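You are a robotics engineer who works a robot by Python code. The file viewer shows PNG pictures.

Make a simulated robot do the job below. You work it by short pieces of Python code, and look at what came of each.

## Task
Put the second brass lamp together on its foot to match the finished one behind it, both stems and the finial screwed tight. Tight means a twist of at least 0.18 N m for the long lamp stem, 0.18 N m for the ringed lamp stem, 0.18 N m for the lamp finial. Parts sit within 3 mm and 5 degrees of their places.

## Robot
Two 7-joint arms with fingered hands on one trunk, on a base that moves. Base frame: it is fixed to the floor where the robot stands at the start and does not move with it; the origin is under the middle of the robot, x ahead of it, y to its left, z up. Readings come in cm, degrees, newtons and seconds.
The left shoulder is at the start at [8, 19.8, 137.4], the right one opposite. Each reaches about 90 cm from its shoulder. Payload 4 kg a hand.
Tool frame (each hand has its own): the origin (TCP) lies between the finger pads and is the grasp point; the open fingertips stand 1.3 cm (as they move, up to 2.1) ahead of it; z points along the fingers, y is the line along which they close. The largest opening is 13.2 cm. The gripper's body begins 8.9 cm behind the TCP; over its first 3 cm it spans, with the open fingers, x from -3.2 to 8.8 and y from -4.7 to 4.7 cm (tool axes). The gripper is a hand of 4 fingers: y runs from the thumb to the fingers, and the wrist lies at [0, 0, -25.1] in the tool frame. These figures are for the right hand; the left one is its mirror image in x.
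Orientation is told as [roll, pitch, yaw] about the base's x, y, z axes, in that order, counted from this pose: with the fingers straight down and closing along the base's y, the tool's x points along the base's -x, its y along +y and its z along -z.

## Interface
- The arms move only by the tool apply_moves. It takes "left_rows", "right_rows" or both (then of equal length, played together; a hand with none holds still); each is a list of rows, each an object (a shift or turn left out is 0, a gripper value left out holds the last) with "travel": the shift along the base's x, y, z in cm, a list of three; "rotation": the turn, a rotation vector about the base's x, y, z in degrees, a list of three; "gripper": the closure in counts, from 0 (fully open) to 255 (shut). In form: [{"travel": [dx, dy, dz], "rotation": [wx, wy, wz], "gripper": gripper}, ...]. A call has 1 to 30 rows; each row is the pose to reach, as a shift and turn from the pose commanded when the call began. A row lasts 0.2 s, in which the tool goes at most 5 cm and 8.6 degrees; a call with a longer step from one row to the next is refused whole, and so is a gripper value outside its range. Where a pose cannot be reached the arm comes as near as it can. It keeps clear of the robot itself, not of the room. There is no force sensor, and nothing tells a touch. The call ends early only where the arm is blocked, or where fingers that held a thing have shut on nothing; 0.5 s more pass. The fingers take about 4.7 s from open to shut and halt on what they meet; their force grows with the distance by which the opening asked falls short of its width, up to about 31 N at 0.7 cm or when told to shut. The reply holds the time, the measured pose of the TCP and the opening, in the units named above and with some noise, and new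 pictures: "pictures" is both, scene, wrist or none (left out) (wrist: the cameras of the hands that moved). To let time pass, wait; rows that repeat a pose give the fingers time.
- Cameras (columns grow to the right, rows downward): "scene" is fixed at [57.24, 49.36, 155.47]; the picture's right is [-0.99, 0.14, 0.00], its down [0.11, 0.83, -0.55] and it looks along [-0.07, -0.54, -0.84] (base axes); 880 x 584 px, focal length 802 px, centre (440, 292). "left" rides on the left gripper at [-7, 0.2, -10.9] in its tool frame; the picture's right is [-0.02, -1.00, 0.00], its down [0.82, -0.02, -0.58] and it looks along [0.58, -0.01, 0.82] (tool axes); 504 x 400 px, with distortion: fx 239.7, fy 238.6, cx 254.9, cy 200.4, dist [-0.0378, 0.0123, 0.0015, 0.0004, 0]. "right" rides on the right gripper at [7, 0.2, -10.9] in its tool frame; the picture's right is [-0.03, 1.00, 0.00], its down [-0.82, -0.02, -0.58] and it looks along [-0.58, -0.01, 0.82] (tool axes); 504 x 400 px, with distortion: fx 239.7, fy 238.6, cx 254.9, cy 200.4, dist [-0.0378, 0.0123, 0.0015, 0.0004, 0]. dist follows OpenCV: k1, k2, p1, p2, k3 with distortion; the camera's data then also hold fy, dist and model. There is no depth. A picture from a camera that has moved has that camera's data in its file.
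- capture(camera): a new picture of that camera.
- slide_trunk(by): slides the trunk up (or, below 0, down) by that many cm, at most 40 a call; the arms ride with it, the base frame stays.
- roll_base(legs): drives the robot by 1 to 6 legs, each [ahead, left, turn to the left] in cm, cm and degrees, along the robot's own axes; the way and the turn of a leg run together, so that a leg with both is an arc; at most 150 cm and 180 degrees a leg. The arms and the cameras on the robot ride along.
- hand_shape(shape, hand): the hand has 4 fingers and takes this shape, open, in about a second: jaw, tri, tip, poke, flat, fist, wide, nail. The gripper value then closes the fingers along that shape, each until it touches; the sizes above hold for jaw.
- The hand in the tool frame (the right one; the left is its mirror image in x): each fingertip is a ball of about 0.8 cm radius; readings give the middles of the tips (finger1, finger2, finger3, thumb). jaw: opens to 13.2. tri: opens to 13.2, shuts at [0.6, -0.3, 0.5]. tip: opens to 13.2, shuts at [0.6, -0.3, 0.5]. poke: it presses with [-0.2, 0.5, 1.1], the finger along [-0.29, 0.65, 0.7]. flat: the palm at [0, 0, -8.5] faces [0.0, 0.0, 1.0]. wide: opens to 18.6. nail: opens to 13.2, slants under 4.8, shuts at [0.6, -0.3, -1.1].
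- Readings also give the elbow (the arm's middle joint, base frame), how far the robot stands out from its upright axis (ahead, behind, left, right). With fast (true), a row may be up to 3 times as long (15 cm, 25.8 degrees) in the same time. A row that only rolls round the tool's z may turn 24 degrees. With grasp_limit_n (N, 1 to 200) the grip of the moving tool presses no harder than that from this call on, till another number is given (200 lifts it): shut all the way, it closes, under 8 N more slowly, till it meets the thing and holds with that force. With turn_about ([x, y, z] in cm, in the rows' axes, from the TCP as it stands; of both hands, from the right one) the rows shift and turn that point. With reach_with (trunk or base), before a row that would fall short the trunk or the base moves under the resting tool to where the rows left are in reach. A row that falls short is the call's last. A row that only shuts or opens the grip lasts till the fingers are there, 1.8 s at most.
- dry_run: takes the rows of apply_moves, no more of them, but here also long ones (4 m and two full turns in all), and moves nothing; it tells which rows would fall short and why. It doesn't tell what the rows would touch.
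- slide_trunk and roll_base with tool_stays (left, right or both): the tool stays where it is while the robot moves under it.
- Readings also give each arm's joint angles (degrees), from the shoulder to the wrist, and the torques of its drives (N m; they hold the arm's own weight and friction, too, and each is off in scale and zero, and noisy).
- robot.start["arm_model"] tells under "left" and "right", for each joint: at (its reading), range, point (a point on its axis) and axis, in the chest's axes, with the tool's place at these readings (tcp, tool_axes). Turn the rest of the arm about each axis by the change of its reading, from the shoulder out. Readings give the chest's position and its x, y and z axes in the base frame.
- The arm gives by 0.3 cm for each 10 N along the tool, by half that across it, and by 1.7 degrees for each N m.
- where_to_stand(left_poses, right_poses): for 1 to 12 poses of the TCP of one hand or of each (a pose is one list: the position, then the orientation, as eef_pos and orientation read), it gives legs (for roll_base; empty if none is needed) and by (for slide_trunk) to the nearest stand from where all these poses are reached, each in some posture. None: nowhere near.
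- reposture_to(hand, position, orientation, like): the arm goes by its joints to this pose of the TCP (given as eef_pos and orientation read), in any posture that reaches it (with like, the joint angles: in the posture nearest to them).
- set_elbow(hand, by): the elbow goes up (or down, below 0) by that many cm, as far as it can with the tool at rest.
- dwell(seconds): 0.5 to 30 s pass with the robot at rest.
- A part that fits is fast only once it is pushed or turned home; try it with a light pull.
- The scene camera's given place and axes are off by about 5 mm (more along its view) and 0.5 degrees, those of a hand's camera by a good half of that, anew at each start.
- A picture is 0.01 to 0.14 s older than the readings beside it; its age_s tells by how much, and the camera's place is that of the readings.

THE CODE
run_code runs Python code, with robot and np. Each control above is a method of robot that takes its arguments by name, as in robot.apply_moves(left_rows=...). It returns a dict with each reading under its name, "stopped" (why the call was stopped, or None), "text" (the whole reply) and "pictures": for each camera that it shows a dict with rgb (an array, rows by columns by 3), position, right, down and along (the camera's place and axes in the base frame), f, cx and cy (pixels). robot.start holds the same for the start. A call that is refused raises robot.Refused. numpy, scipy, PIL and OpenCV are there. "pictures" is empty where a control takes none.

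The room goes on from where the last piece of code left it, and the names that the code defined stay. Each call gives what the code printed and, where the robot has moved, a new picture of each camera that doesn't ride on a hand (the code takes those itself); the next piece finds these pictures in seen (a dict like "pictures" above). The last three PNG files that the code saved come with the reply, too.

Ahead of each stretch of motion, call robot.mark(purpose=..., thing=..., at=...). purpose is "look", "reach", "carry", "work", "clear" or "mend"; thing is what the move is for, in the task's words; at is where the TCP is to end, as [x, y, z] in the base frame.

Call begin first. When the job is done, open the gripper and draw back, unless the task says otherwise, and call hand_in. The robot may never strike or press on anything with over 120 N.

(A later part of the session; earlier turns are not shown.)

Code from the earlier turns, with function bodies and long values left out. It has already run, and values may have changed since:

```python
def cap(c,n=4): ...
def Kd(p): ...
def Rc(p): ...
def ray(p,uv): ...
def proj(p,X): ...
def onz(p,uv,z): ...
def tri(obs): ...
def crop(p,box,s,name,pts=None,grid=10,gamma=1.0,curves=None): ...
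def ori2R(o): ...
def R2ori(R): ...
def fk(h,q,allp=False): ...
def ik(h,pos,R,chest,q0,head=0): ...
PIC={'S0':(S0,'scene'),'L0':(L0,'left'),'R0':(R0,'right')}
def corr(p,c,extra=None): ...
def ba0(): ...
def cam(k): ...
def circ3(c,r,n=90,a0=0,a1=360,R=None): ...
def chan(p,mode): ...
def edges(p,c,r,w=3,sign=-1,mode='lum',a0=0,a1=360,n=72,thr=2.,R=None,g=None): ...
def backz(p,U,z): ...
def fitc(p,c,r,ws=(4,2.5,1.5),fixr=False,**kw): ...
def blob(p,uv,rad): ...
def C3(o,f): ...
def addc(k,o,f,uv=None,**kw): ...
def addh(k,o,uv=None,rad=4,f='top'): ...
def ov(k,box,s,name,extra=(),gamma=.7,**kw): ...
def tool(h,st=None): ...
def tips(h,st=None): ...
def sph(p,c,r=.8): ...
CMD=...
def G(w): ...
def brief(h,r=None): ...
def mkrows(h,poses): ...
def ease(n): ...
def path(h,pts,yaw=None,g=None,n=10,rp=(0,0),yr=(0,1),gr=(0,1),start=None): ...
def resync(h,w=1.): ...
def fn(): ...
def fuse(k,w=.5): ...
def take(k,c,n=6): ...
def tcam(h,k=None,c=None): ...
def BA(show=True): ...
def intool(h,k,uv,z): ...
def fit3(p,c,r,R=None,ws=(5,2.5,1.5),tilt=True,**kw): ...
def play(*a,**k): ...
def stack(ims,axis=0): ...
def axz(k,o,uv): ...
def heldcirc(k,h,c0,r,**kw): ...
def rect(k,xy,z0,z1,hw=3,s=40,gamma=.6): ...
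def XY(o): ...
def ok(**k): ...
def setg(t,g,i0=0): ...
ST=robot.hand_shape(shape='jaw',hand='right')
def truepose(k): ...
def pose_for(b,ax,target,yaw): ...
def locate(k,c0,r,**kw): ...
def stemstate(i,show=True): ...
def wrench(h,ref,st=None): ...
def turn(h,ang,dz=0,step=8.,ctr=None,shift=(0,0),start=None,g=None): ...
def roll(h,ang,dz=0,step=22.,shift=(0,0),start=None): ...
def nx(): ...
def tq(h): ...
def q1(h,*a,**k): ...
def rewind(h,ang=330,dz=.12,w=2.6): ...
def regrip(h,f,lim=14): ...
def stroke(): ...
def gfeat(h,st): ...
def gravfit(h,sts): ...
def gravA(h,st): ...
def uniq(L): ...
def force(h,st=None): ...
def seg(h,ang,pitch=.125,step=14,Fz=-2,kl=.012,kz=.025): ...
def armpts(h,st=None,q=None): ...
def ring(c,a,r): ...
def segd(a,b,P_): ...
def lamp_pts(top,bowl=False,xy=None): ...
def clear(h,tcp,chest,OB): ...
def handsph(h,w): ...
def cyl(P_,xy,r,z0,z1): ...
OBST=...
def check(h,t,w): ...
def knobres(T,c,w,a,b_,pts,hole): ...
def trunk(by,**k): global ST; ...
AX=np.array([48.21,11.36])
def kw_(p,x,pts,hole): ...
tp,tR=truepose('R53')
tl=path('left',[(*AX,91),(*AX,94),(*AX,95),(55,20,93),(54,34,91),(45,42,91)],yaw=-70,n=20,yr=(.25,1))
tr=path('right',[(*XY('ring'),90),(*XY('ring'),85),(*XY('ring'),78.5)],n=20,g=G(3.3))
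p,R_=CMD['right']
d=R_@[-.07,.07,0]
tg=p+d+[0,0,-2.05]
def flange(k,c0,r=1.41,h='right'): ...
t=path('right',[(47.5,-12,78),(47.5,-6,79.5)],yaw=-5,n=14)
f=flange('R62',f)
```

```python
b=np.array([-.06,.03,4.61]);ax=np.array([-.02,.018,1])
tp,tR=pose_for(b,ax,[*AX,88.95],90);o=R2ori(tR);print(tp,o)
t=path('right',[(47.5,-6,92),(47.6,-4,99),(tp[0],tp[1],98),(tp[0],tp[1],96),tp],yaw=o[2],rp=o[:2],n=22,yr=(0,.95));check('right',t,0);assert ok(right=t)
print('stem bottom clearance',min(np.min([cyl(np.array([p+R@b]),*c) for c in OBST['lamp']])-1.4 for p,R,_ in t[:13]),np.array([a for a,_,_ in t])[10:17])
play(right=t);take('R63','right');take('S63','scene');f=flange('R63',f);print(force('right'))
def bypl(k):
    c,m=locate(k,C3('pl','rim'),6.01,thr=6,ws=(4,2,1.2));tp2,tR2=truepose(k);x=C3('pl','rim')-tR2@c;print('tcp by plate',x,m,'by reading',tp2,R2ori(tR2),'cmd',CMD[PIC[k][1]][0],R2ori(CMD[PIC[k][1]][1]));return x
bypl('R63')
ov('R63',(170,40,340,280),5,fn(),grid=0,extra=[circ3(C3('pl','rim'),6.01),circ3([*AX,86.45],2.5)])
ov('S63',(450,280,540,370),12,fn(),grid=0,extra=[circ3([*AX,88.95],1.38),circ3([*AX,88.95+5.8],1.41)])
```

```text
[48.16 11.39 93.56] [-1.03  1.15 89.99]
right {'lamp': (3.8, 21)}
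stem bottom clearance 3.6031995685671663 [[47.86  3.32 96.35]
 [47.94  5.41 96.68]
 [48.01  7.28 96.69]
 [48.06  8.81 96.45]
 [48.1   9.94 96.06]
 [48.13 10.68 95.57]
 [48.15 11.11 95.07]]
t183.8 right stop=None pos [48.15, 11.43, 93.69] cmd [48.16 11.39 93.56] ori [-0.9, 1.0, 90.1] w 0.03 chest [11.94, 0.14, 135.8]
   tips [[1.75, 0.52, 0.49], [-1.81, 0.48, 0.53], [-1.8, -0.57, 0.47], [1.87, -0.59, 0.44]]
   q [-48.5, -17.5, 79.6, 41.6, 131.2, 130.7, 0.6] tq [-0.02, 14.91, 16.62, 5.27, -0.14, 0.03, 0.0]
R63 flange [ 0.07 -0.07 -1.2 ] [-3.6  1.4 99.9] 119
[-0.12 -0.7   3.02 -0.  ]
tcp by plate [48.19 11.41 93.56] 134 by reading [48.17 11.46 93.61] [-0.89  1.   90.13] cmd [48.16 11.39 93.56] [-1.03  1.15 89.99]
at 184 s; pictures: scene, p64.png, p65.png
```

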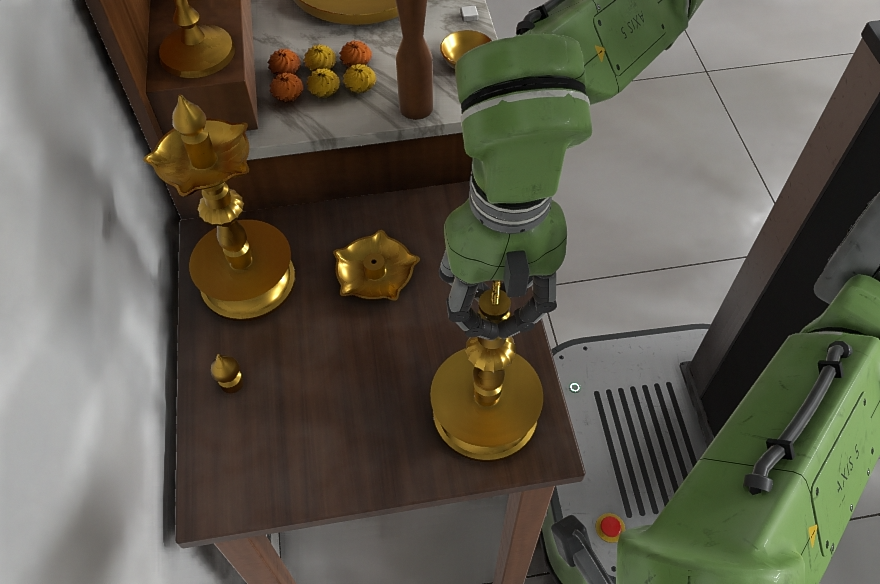

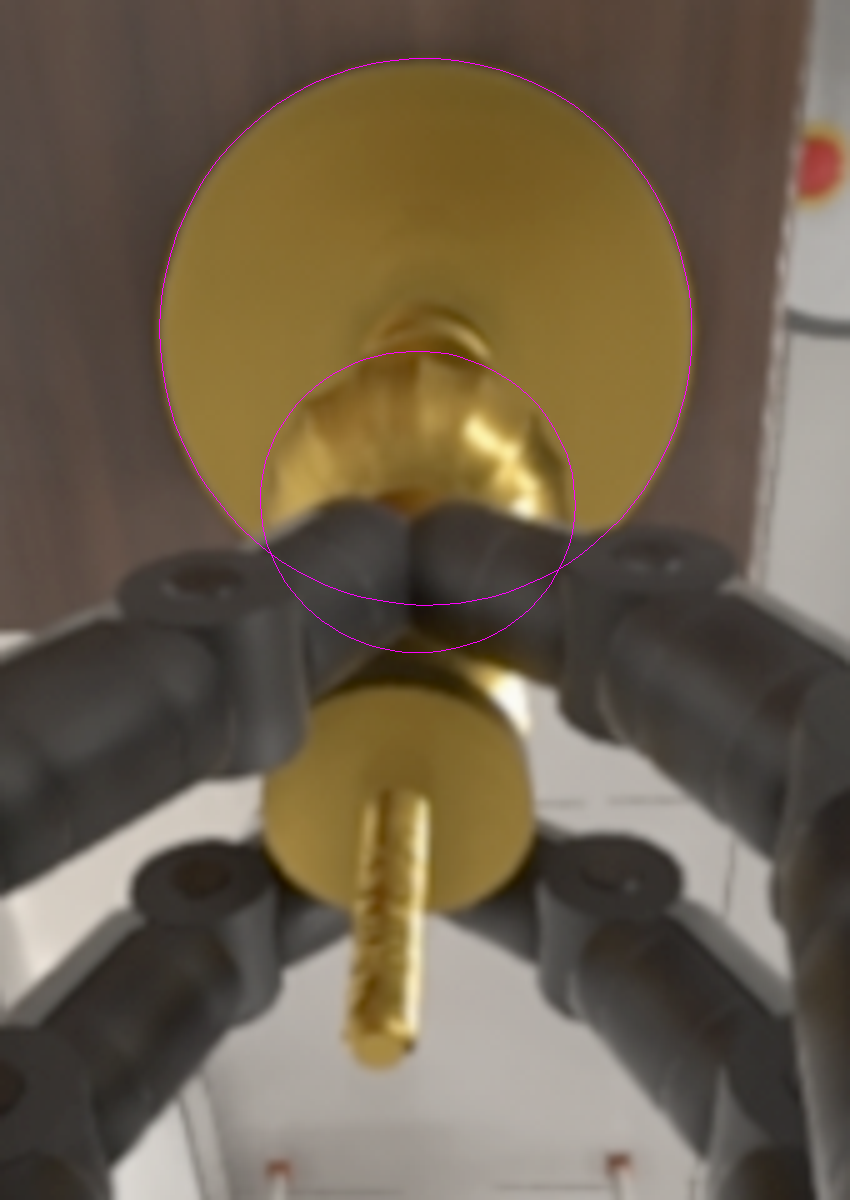

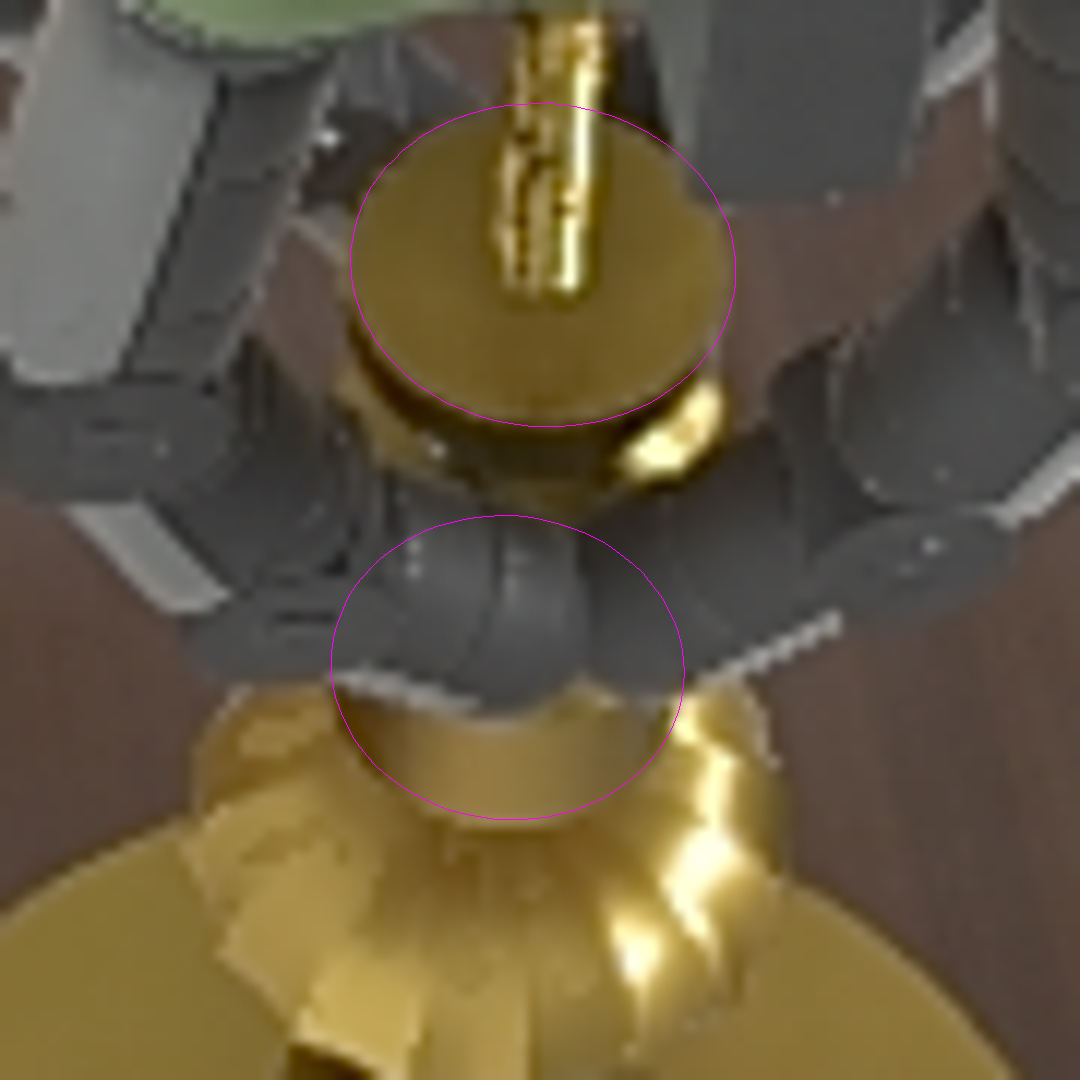

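```python
CMD['right'][0]=np.array([48.18,11.44,93.58]);p=np.array([48.16,11.39,93.5])
play(right=path('right',[p,p,p-[0,0,.68]],rp=None,n=7));print(force('right'))
def state(show=True,h='right',r=1.41,sb=(440,270,550,380)):
    i=nx()+100;k=f'{h[0].upper()}{i}';take(k,h);take(f'S{i}','scene');x=bypl(k);state.f=flange(k,state.f,r,h);tp,tR=truepose(k);W=(x+tp)/2+tR@state.f
    a=fitc(cam(f'S{i}'),C3('foot','rim'),5.81,fixr=True,a0=10,a1=150,ws=(2,1.2));print('   world',W,'foot now',a[0][:2]);state.k=(k,f'S{i}')
    if show: stack([ov(k,(170,60,340,280),4,None,grid=0),ov(f'S{i}',sb,8,None,grid=0)],1)
state.f=f;state()
F=force('right')
if F[2]>-3 and np.abs(state.f-f).max()<.15:
    robot.mark(purpose='work',thing='ringed lamp stem',at=[*AX,92.3])
    play(right=turn('right',-85,-.25,ctr=AX));print(force('right'));state()
```

```text
t185.5 right stop=None pos [48.02, 11.34, 93.02] cmd [48.16 11.39 92.82] ori [-0.8, 1.1, 90.2] w 0.03 chest [11.95, 0.15, 135.8]
   tips [[1.75, 0.52, 0.49], [-1.81, 0.48, 0.53], [-1.8, -0.57, 0.47], [1.87, -0.59, 0.44]]
   q [-48.6, -17.4, 78.3, 42.1, 131.9, 129.4, 1.4] tq [0.07, 15.02, 16.94, 5.32, 0.27, 0.17, -0.04]
[-0.89  0.51  3.15 -0.04]
tcp by plate [48.18 11.4  92.79] 131 by reading [48.08 11.31 92.88] [-0.83  1.08 90.15] cmd [48.16 11.39 92.82] [-1.03  1.15 89.99]
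R141 flange [ 0.03 -0.07 -1.14] [-3.4  0.6 99.9] 120
   world [48.18 11.34 93.98] foot now [48.24 11.37]
t188.2 right stop=None pos [48.19, 11.34, 92.89] cmd [48.24 11.41 92.57] ori [-1.0, 1.1, 4.7] w 0.03 chest [12.1, 0.31, 135.8]
   tips [[1.75, 0.52, 0.49], [-1.81, 0.48, 0.53], [-1.8, -0.57, 0.47], [1.87, -0.59, 0.44]]
   q [-47.8, -11.7, 66.4, 52.3, 126.7, 139.0, 79.8] tq [-0.14, 12.22, 13.14, 4.24, 0.35, 0.6, 0.04]
[-2.57 -0.94 -1.13  0.04]
tcp by plate [48.23 11.36 92.72] 129 by reading [48.15 11.36 92.8 ] [-1.04  1.07  4.69] cmd [48.24 11.41 92.57] [-1.03  1.15  4.99]
R142 flange [ 0.01 -0.05 -1.17] [-3.9  2.  99.9] 134
   world [48.21 11.33 93.93] foot now [48.23 11.37]
at 188 s; pictures: scene, p66.png, p67.png
```

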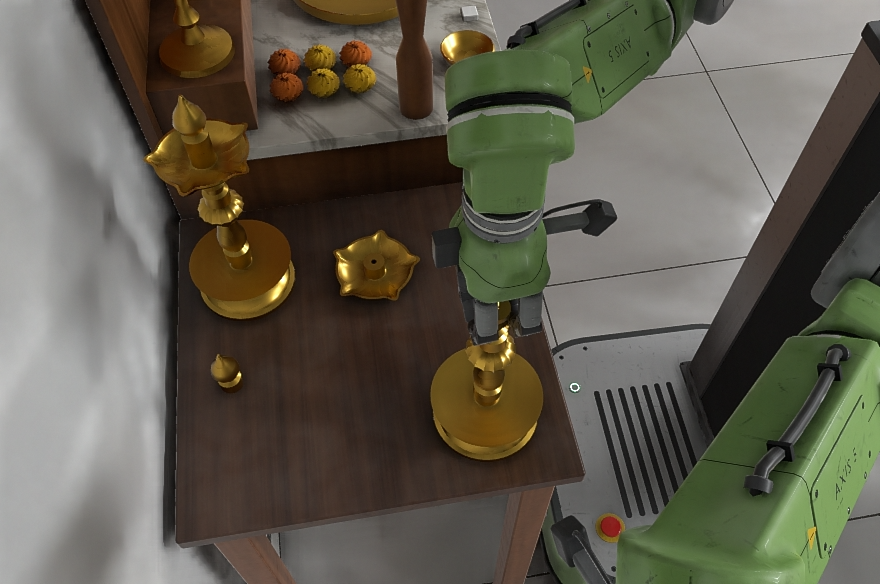

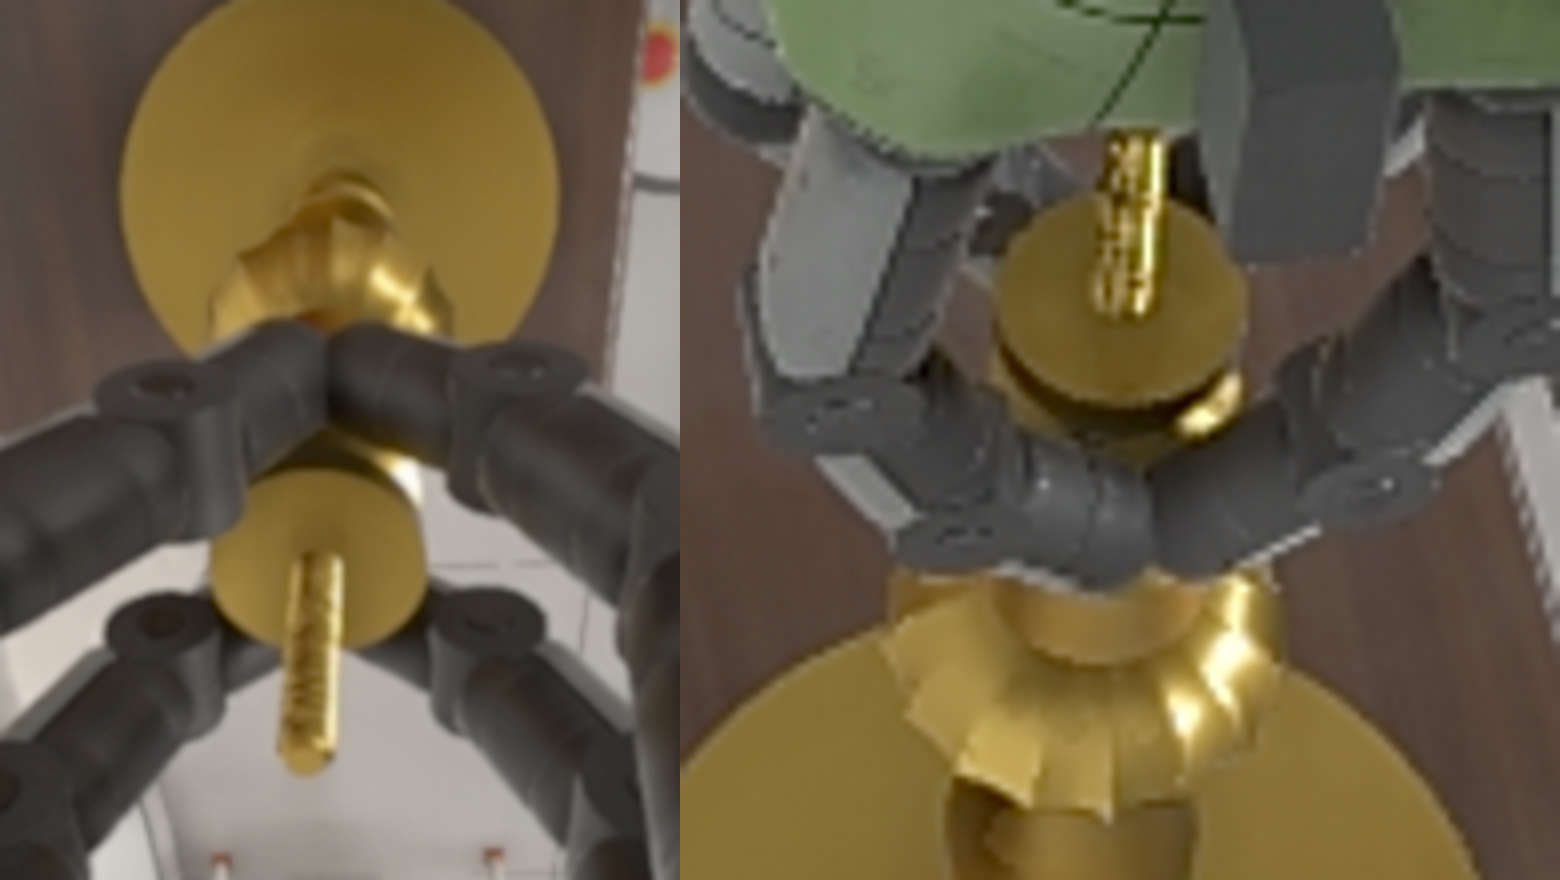

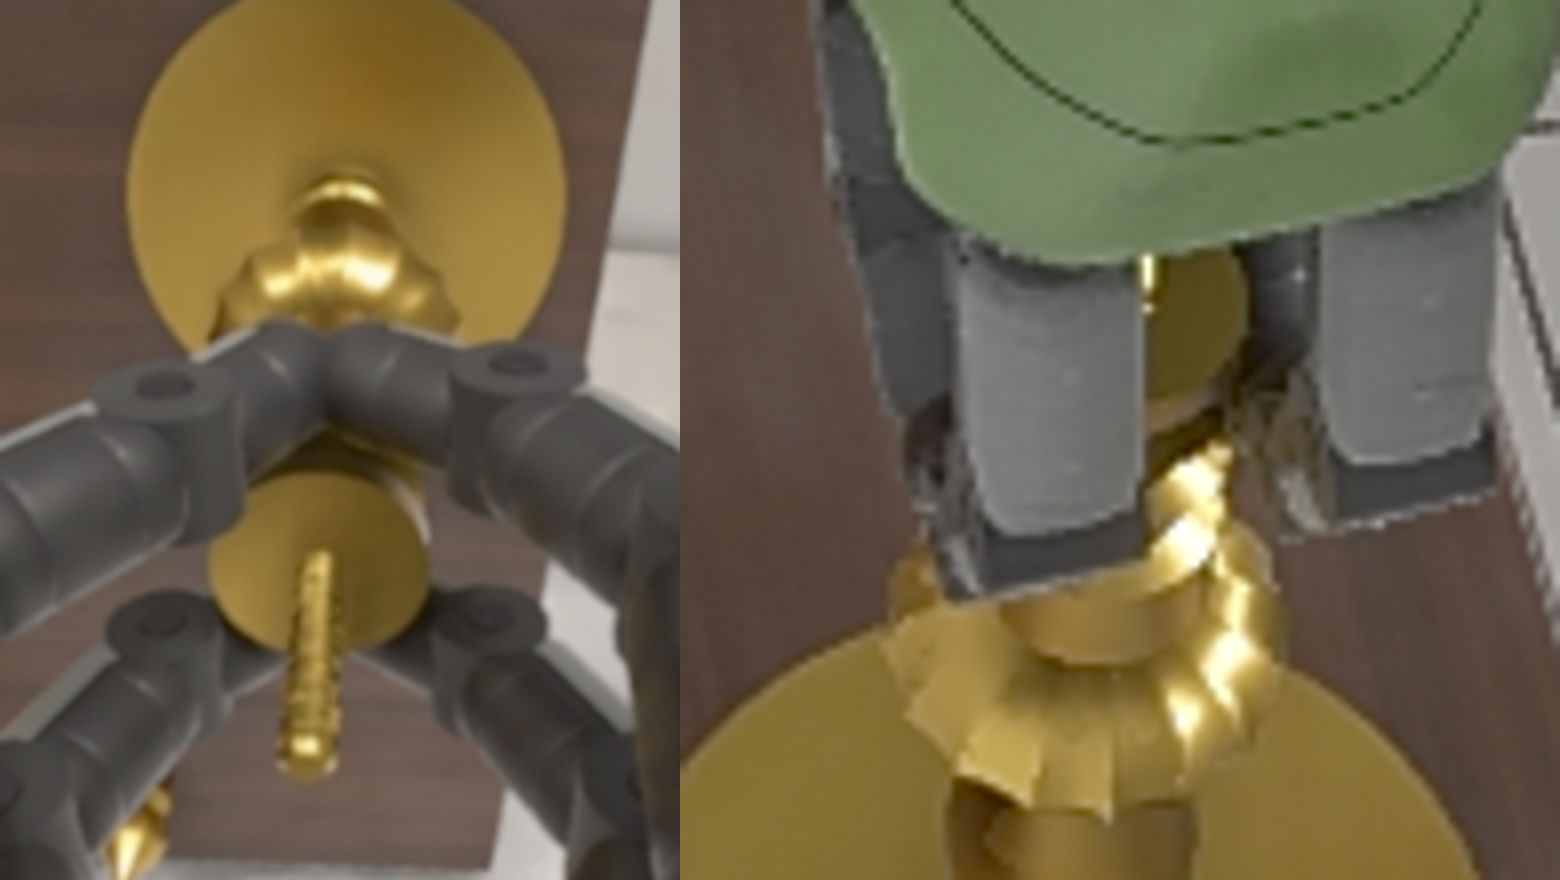

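```python
play(right=turn('right',-85,-.05,ctr=AX),quiet=True);print(force('right'),ST['right_joint angles'])
p,R_=CMD['right']; yaw=R2ori(R_)[2]
play(right=[(p+[0,0,.15],R_,G(2.5)),(np.r_[AX,92.68],ori2R([0,0,yaw]),None)],quiet=True)
state(False)
assert np.abs(state.f[:2]).max()<.3
d=CMD['right'][1]@[*state.f[:2],0]
q1('right',right=roll('right',325,0,shift=.7*d[:2]));state(False)
def regrip(h,f,lim=12,w=2.0):
    p,R_=CMD[h]; d=R_@[f[0],f[1],0]; d[2]=0; p=p+np.clip(d,-.2,.2)
    q1(h,**{h:[(p,R_,None),(p,R_,G(w)),(p,R_,255)]},grasp_limit_n=lim); print('   gripped',force(h))
regrip('right',state.f-[.02,0,0])
for a in(110,110,108): 
    if seg('right',-a,step=16)>.12: break
state()
```

```text
[-2.48 -1.54 -1.4   0.06] [-46.6, -6.0, 49.6, 68.9, 121.6, 147.8, 157.3]

tcp by plate [48.11 11.33 92.72] 126 by reading [48.16 11.35 92.75] [  0.09   0.08 -80.09] cmd [48.21 11.36 92.68] [  0.     0.   -80.01]
R143 flange [ 0.03  0.12 -1.21] [  0.8   0.4 100. ] 117
   world [48.25 11.39 93.95] foot now [48.23 11.37]

   195.5 yaw -114.7 q7 -150.3 tq [0.0, 12.49, 15.21, 4.96, 0.11, -0.06, 0.02] w 2.63 [2.0, 2.13, -2.07, -2.03]
tcp by plate [48.11 11.38 92.72] 127 by reading [48.17 11.32 92.7 ] [  -0.01   -0.46 -114.75] cmd [48.29 11.4  92.68] [   0.      0.   -115.01]
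R144 flange [ 0.05  0.1  -1.24] [  2.3   1.4 100. ] 131
   world [48.25 11.37 93.94] foot now [48.23 11.37]

   198.3 yaw -115.0 q7 -150.2 tq [1.66, 16.77, 18.4, 5.89, -0.52, -0.23, -0.01] w 0.01 [0.59, 0.49, -0.61, -0.49]
   gripped [ 1.48 -2.08  5.91 -0.  ]

   t200.2 yaw 135.1 (cmd 135.0) q7 -47.5 F [ 3.18 -0.92  4.16  0.02] t7 0.0 tips [0.59, 0.54, -0.44, -0.35]

   t202.3 yaw 25.0 (cmd 25.0) q7 55.4 F [ 0.99 -0.51  1.33 -0.01] t7 -0.02 tips [0.59, 0.54, -0.44, -0.35]

   t204.2 yaw -83.1 (cmd -83.0) q7 151.1 F [ 0.02 -0.31  0.27  0.01] t7 0.01 tips [0.59, 0.47, -0.44, -0.35]
tcp by plate [48.22 11.36 92.32] 135 by reading [48.28 11.28 92.38] [ -0.3   -0.35 -83.18] cmd [48.32 11.43 92.13] [  0.     0.   -83.01]
R145 flange [ 0.03  0.02 -1.5 ] [  0.4   0.2 100. ] 111
   world [48.27 11.36 93.85] foot now [48.24 11.37]
at 204 s; pictures: scene, p68.png
```

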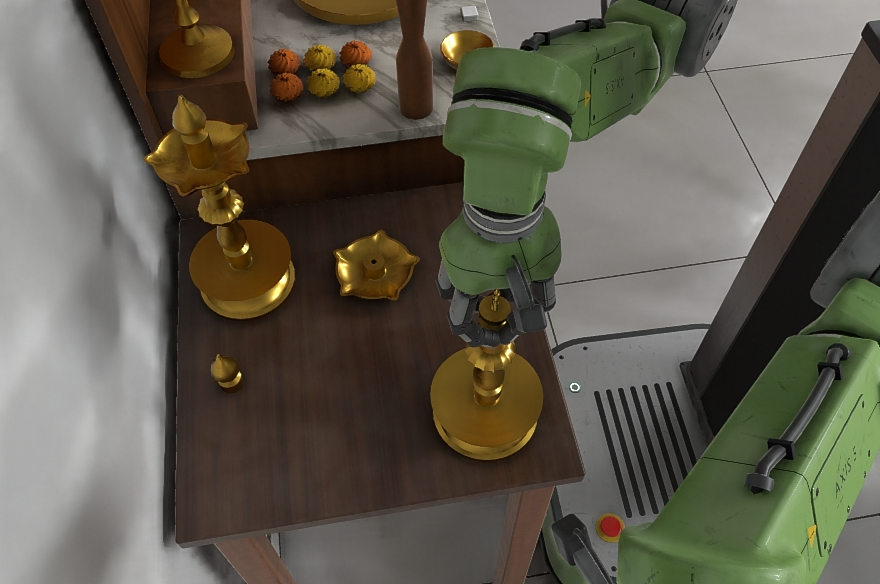

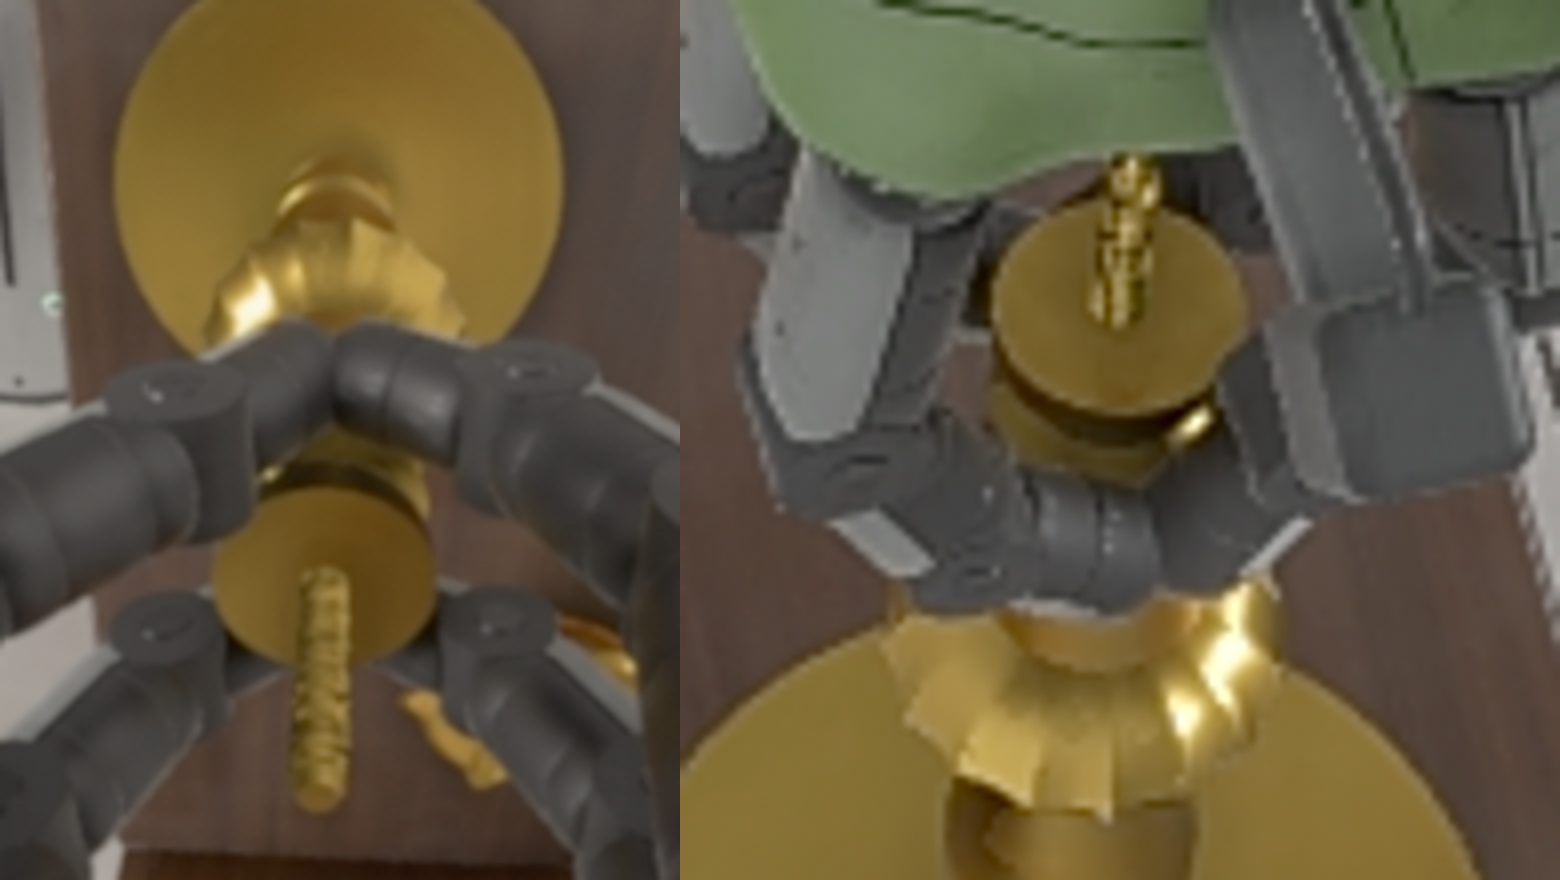

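```python
def stroke(h,zf,r=1.41,segs=(165,163),lim=12,pitch=.125,ang=328,wopen=2.4):
    p,R_=CMD[h]; dz=zf-state.f[2]
    q1(h,**{h:[(p,R_,G(wopen))]+roll(h,ang,dz)}); state.f=np.array([0,0,zf]);state(False,h,r)
    assert np.abs(state.f[:2]).max()<.3
    regrip(h,state.f-[.02,0,0],lim)
    for a in segs:
        if seg(h,-a,pitch,step=16,kz=.012)>.11: return True
    state(False,h,r); return False
for i in range(2):
    if stroke('right',-1.0): break
print(state.f)
```

```text
208.9 yaw -114.9 q7 -150.1 tq [0.43, 12.9, 15.35, 4.84, 0.02, 0.07, 0.0] w 2.45 [2.0, 2.03, -2.02, -1.97]
tcp by plate [48.18 11.46 92.74] 124 by reading [48.2  11.43 92.75] [  -0.13   -0.22 -114.91] cmd [48.32 11.43 92.63] [   0.      0.   -115.01]
R146 flange [-0.02  0.09 -1.11] [  2.    0.8 100. ] 128
   world [48.26 11.39 93.85] foot now [48.24 11.37]

   211.1 yaw -115.0 q7 -150.3 tq [0.57, 13.23, 14.48, 4.31, -0.28, -0.28, 0.0] w 0.01 [0.49, 0.34, -0.71, -0.58]
   gripped [ 1.52 -0.31 -2.12 -0.  ]

   t213.9 yaw 80.1 (cmd 80.0) q7 3.2 F [ 1.94 -1.83 -3.51  0.02] t7 0.02 tips [0.65, 0.53, -0.55, -0.5]

   t216.6 yaw -83.2 (cmd -83.0) q7 148.6 F [ 0.75  0.5  -2.85 -0.  ] t7 -0.01 tips [0.49, 0.37, -0.55, -0.49]
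tcp by plate [48.2  11.38 92.79] 136 by reading [48.35 11.47 92.79] [ -0.06  -0.44 -83.14] cmd [48.34 11.38 92.54] [  0.     0.   -83.01]
R147 flange [-0.04 -0.01 -0.82] [ -1.2  -0.1 100. ] 111
   world [48.27 11.39 93.61] foot now [48.24 11.37]

   221.6 yaw -115.0 q7 -151.1 tq [0.26, 14.18, 15.05, 5.08, 0.13, -0.02, 0.01] w 2.48 [1.99, 1.99, -1.98, -2.0]
tcp by plate [48.18 11.35 92.42] 124 by reading [48.3  11.36 92.36] [  -0.04   -0.41 -115.04] cmd [48.34 11.38 92.36] [   0.      0.   -115.01]
R148 flange [ 0.06  0.03 -1.3 ] [  2.2   0.6 100. ] 133
   world [48.3  11.39 93.69] foot now [48.24 11.37]

   224.4 yaw -115.0 q7 -151.1 tq [-0.08, 16.16, 18.29, 6.0, 0.1, 0.11, 0.05] w 0.01 [0.58, 0.41, -0.62, -0.57]
   gripped [-0.23  0.13  5.51  0.05]

   t227.1 yaw 80.0 (cmd 80.0) q7 3.0 F [ 2.5  -0.2   6.21  0.05] t7 0.03 tips [0.58, 0.41, -0.62, -0.48]

   t230.2 yaw -83.0 (cmd -83.0) q7 151.5 F [1.   2.36 1.59 0.05] t7 0.03 tips [0.58, 0.41, -0.62, -0.54]
tcp by plate [48.23 11.37 92.1 ] 135 by reading [48.29 11.35 92.13] [  0.08  -0.5  -82.96] cmd [48.36 11.39 92.06] [  0.     0.   -83.01]
R149 flange [-0.01 -0.   -1.44] [ -0.   -0.2 100. ] 115
   world [48.26 11.35 93.55] foot now [48.24 11.37]
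[-0.01 -0.   -1.44]
at 230 s; pictures: scene
```

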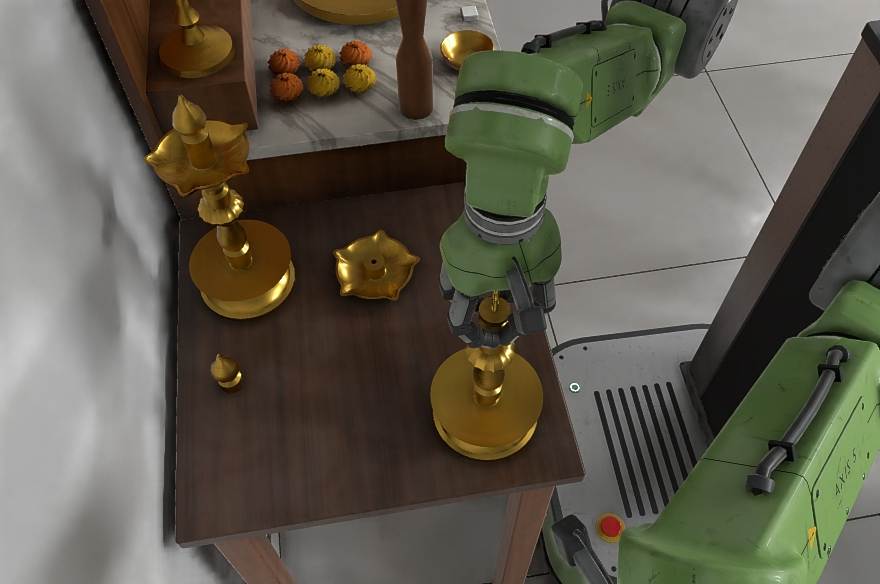

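```python
print(stroke('right',-1.0,segs=(150,60,60,58),lim=14));state()
```

```text
234.7 yaw -114.9 q7 -153.4 tq [0.26, 13.92, 14.71, 4.66, 0.16, -0.08, -0.03] w 2.41 [2.05, 2.01, -2.05, -1.98]
tcp by plate [48.16 11.46 92.56] 125 by reading [48.21 11.45 92.53] [   0.09   -0.41 -114.86] cmd [48.36 11.39 92.49] [   0.      0.   -115.01]
R150 flange [-0.04  0.09 -1.05] [  2.2   0.6 100. ] 133
   world [48.25 11.39 93.59] foot now [48.24 11.37]

   236.8 yaw -115.0 q7 -153.7 tq [0.15, 12.08, 14.14, 4.45, 0.09, -0.06, 0.01] w 0.0 [0.47, 0.4, -0.58, -0.49]
   gripped [ 0.37  0.49 -2.45  0.01]

   t239.4 yaw 95.1 (cmd 95.0) q7 -14.4 F [ 3.98 -2.53 -1.7  -0.02] t7 -0.03 tips [0.47, 0.5, -0.58, -0.49]

   t240.9 yaw 35.0 (cmd 35.0) q7 40.8 F [ 1.9  -2.73 -1.74  0.04] t7 0.04 tips [0.47, 0.5, -0.58, -0.49]

   t242.2 yaw -24.8 (cmd -25.0) q7 94.9 F [-0.02 -3.21 -2.16  0.04] t7 0.03 tips [0.47, 0.42, -0.58, -0.49]

   t243.5 yaw -83.0 (cmd -83.0) q7 150.8 F [-0.2   1.28 -4.48  0.03] t7 0.03 tips [0.41, 0.52, -0.41, -0.58]
tcp by plate [48.29 11.38 92.67] 136 by reading [48.33 11.31 92.68] [  0.24  -0.44 -83.04] cmd [48.35 11.4  92.38] [  0.     0.   -83.01]
R151 flange [ 0.04 -0.03 -0.81] [ 1.  -3.  99.9] 98
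   world [48.26 11.38 93.49] foot now [48.25 11.37]
False
tcp by plate [48.29 11.38 92.67] 137 by reading [48.33 11.31 92.68] [  0.24  -0.44 -83.04] cmd [48.35 11.4  92.38] [  0.     0.   -83.01]
R152 flange [ 0.   -0.04 -0.76] [ -0.1  -2.  100. ] 100
   world [48.26 11.35 93.44] foot now [48.24 11.37]
at 243 s; pictures: scene, p69.png
```

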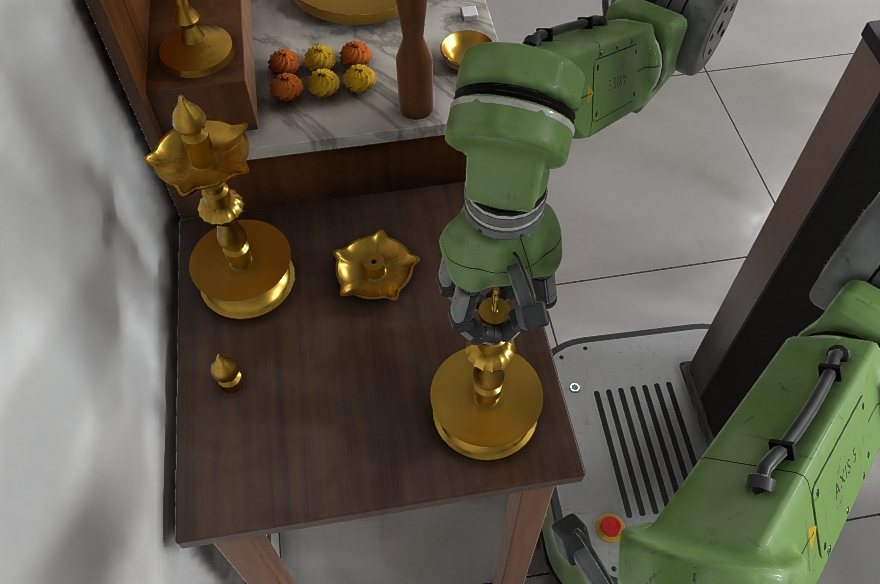

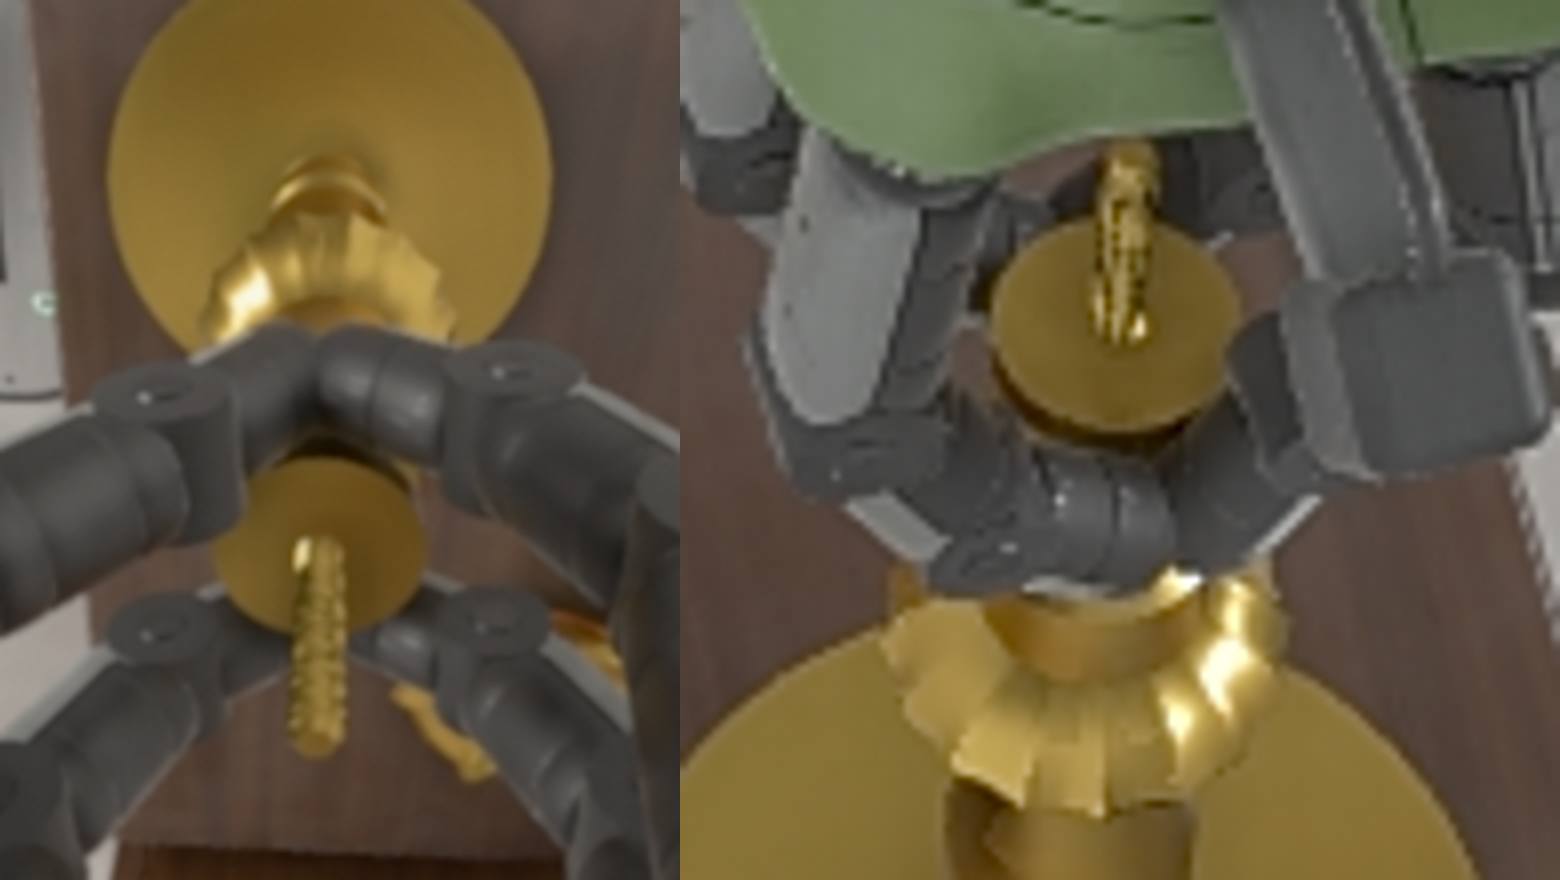

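```python
h='right';p,R_=CMD[h]
q1(h,right=[(p,R_,G(2.4))]+roll(h,250,-.05));state.f=np.array([0,0,-1.05]);state(False)
regrip(h,state.f-[.02,0,0],14)
ims=[]
def snap(box=(475,280,520,330),s=8):
    ims.append(crop(cap('scene',4),box,s,None,grid=0))
snap()
for a in(40,40,40,40):
    T_=seg(h,-a,step=12,Fz=-3,kz=.015);snap()
    if T_>.11: break
stack(ims,1);state(False)
```

```text
247.6 yaw 167.0 q7 -80.2 tq [0.91, 14.42, 14.23, 4.6, -0.04, 0.05, -0.04] w 2.38 [2.08, 2.03, -1.95, -1.98]
tcp by plate [48.25 11.46 92.39] 124 by reading [48.26 11.43 92.37] [  0.14  -0.39 166.98] cmd [48.35 11.4  92.33] [  0.     0.   166.99]
R153 flange [ 0.04  0.12 -1.18] [  0.8   0.7 100. ] 132
   world [48.28 11.32 93.56] foot now [48.24 11.37]

   249.6 yaw 166.9 q7 -80.3 tq [0.19, 13.68, 13.81, 4.21, -0.06, 0.07, -0.05] w 0.01 [0.5, 0.44, -0.59, -0.41]
   gripped [-0.34 -0.92 -0.48 -0.05]

   t250.9 yaw 127.3 (cmd 127.0) q7 -43.5 F [-0.14 -1.24 -6.12  0.12] t7 0.12 tips [0.43, 0.56, -0.43, -0.62]
tcp by plate [48.3  11.4  92.66] 135 by reading [48.28 11.4  92.69] [ -0.12  -0.5  127.3 ] cmd [48.34 11.29 92.28] [  0.     0.   126.99]
R154 flange [ 0.05  0.1  -0.61] [-92.1  -3.   38.9] 132
   world [48.24 11.3  93.28] foot now [48.24 11.37]
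at 251 s; pictures: scene, p70.png
```

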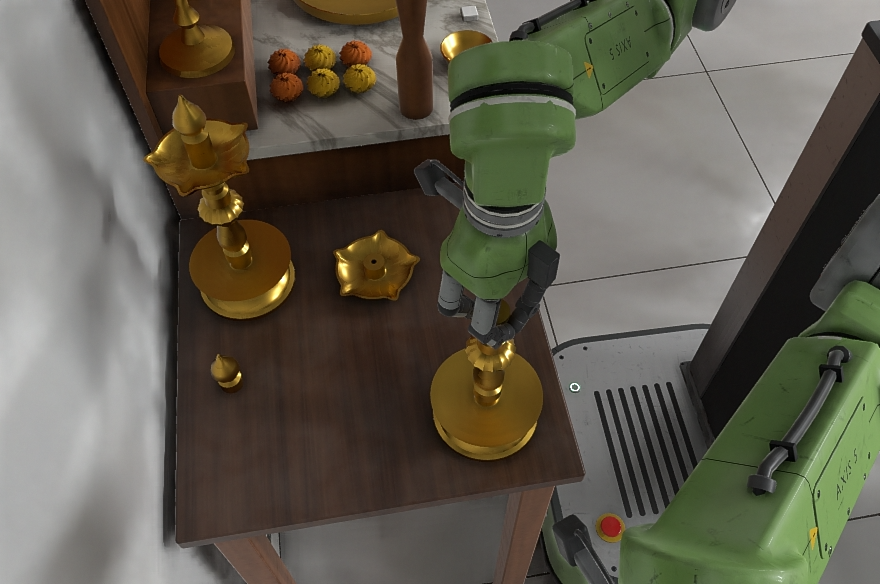

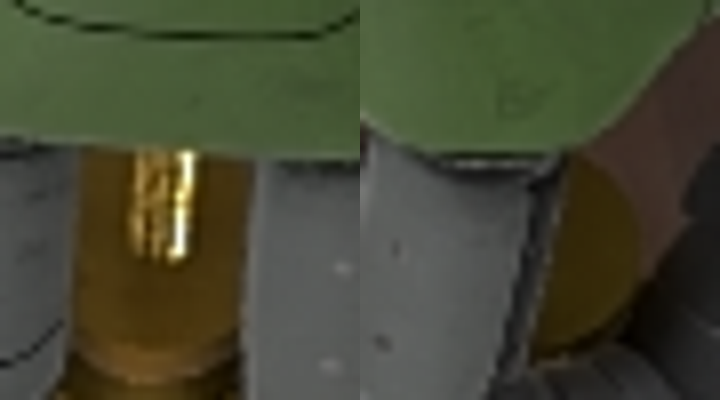

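```python
ims=[]
for i in range(3):
    T_=seg('right',-12,step=6,Fz=-12,kz=.035);ims.append(crop(cap('right',4),(200,110,310,260),5,None,grid=0));print(ST['right_eef_pos'],ST['right_fingertips'])
    if T_>.3: break
stack(ims,1)
```

```text
t251.7 yaw 115.7 (cmd 115.0) q7 -32.2 F [  0.43   0.1  -11.43   0.14] t7 0.14 tips [0.31, 0.68, -0.25, -0.69]
[48.25, 11.35, 92.74] [[1.81, 0.31, 0.4], [-1.82, 0.68, 0.36], [-1.8, -0.25, 0.25], [1.89, -0.69, 0.47]]

   t252.6 yaw 103.3 (cmd 103.0) q7 -20.8 F [ -1.03   1.4  -11.     0.09] t7 0.1 tips [0.36, 0.68, -0.25, -0.69]
[48.27, 11.33, 92.72] [[1.8, 0.36, 0.25], [-1.82, 0.68, 0.36], [-1.8, -0.25, 0.25], [1.89, -0.69, 0.47]]

   t253.6 yaw 91.4 (cmd 91.0) q7 -10.0 F [ -1.78   1.31 -12.1    0.17] t7 0.19 tips [0.2, 0.81, -0.31, -0.69]
[48.47, 11.29, 92.78] [[1.84, 0.2, 0.3], [-1.8, 0.81, 0.48], [-1.75, -0.31, 0.29], [1.89, -0.69, 0.47]]
at 254 s; pictures: scene, p71.png
```

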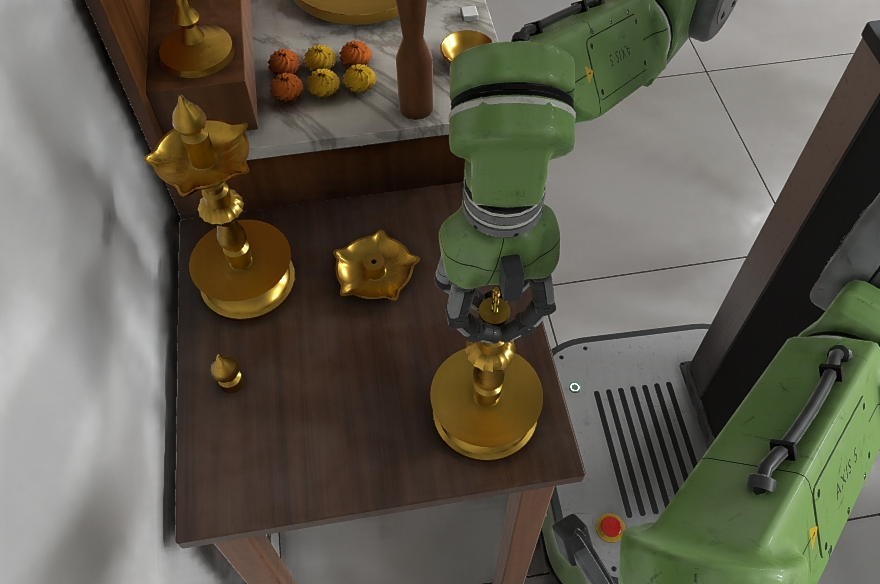

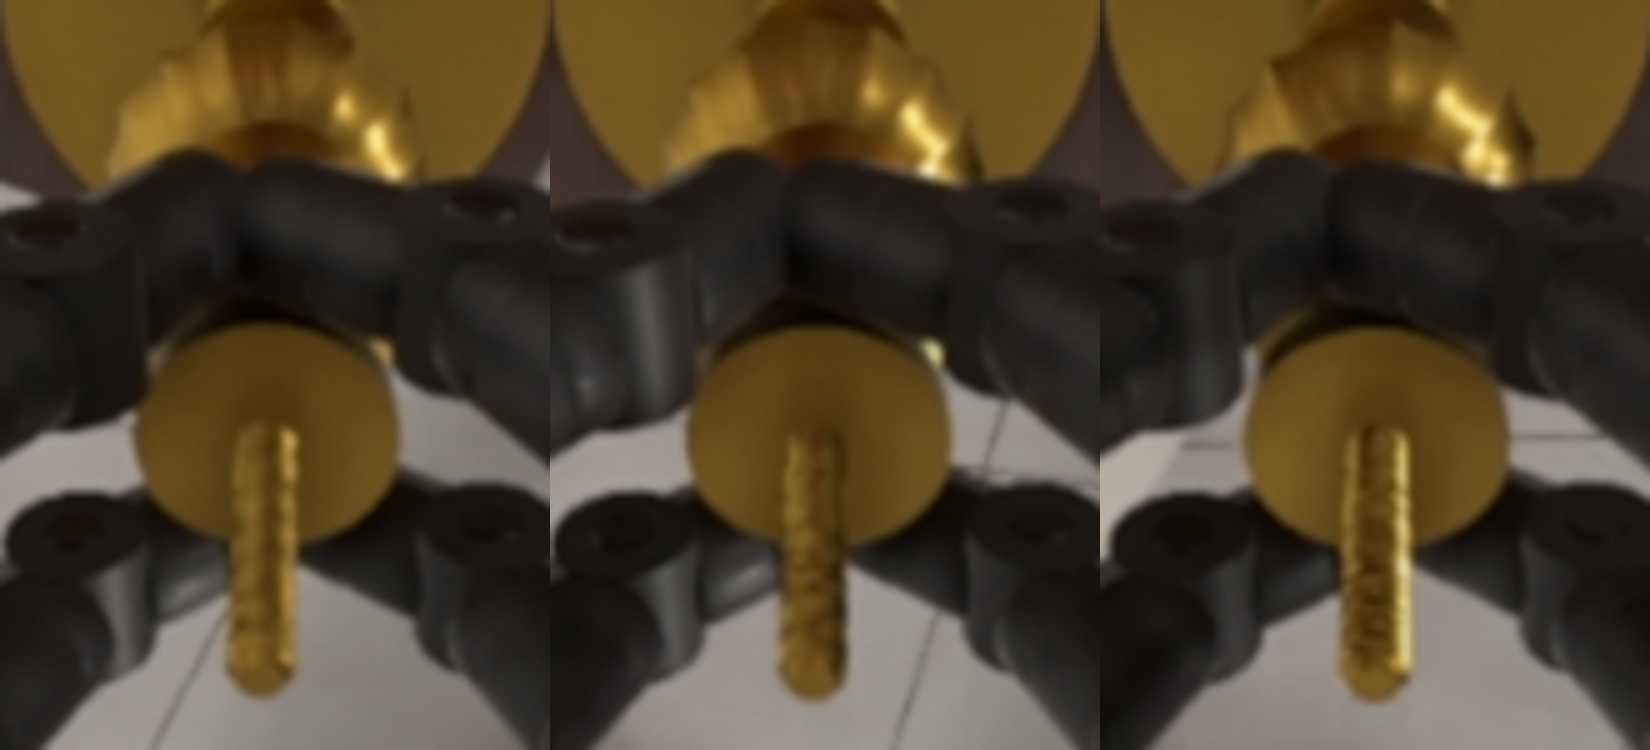

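```python
q1('right',right=[(*CMD['right'],255)]*2,grasp_limit_n=200);print(force('right'),ST['right_fingertips'])
ims=[]
for i in range(3):
    T_=seg('right',-12,step=6,Fz=-16,kz=.035);ims.append(crop(cap('right',4),(200,110,310,260),5,None,grid=0));print(ST['right_eef_pos'],ST['right_fingertips'])
    if T_>.3: break
stack(ims,1)
```

```text
254.3 yaw 91.3 q7 -9.8 tq [-0.51, 7.5, 7.13, 2.34, 0.51, 0.3, 0.07] w 0.01 [0.19, 0.75, -0.21, -0.69]
[ -1.26   1.56 -12.15   0.06] [[1.76, 0.19, 0.18], [-1.73, 0.75, 0.42], [-1.83, -0.21, 0.21], [1.89, -0.69, 0.47]]

   t255.2 yaw 79.7 (cmd 79.0) q7 1.3 F [ -1.77   1.01 -11.6    0.12] t7 0.12 tips [0.13, 0.82, -0.14, -0.69]
[48.36, 11.28, 92.59] [[1.79, 0.13, 0.25], [-1.76, 0.82, 0.32], [-1.76, -0.14, 0.25], [1.89, -0.69, 0.47]]

   t256.3 yaw 67.4 (cmd 67.0) q7 12.6 F [ -1.62   7.05 -18.41   0.18] t7 0.2 tips [0.01, 0.74, 0.04, -0.74]
[48.55, 11.1, 92.56] [[1.84, 0.01, 0.09], [-1.86, 0.74, 0.5], [-1.76, 0.04, 0.25], [1.81, -0.74, 0.49]]

   t257.3 yaw 55.4 (cmd 55.0) q7 23.6 F [ -0.77   1.96 -10.22   0.11] t7 0.13 tips [0.04, 1.28, 0.04, -1.12]
[48.45, 11.1, 92.48] [[1.77, 0.04, 0.1], [-1.82, 1.28, 0.49], [-1.83, 0.04, 0.02], [1.89, -1.12, 0.44]]
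at 258 s; pictures: scene, p72.png
```

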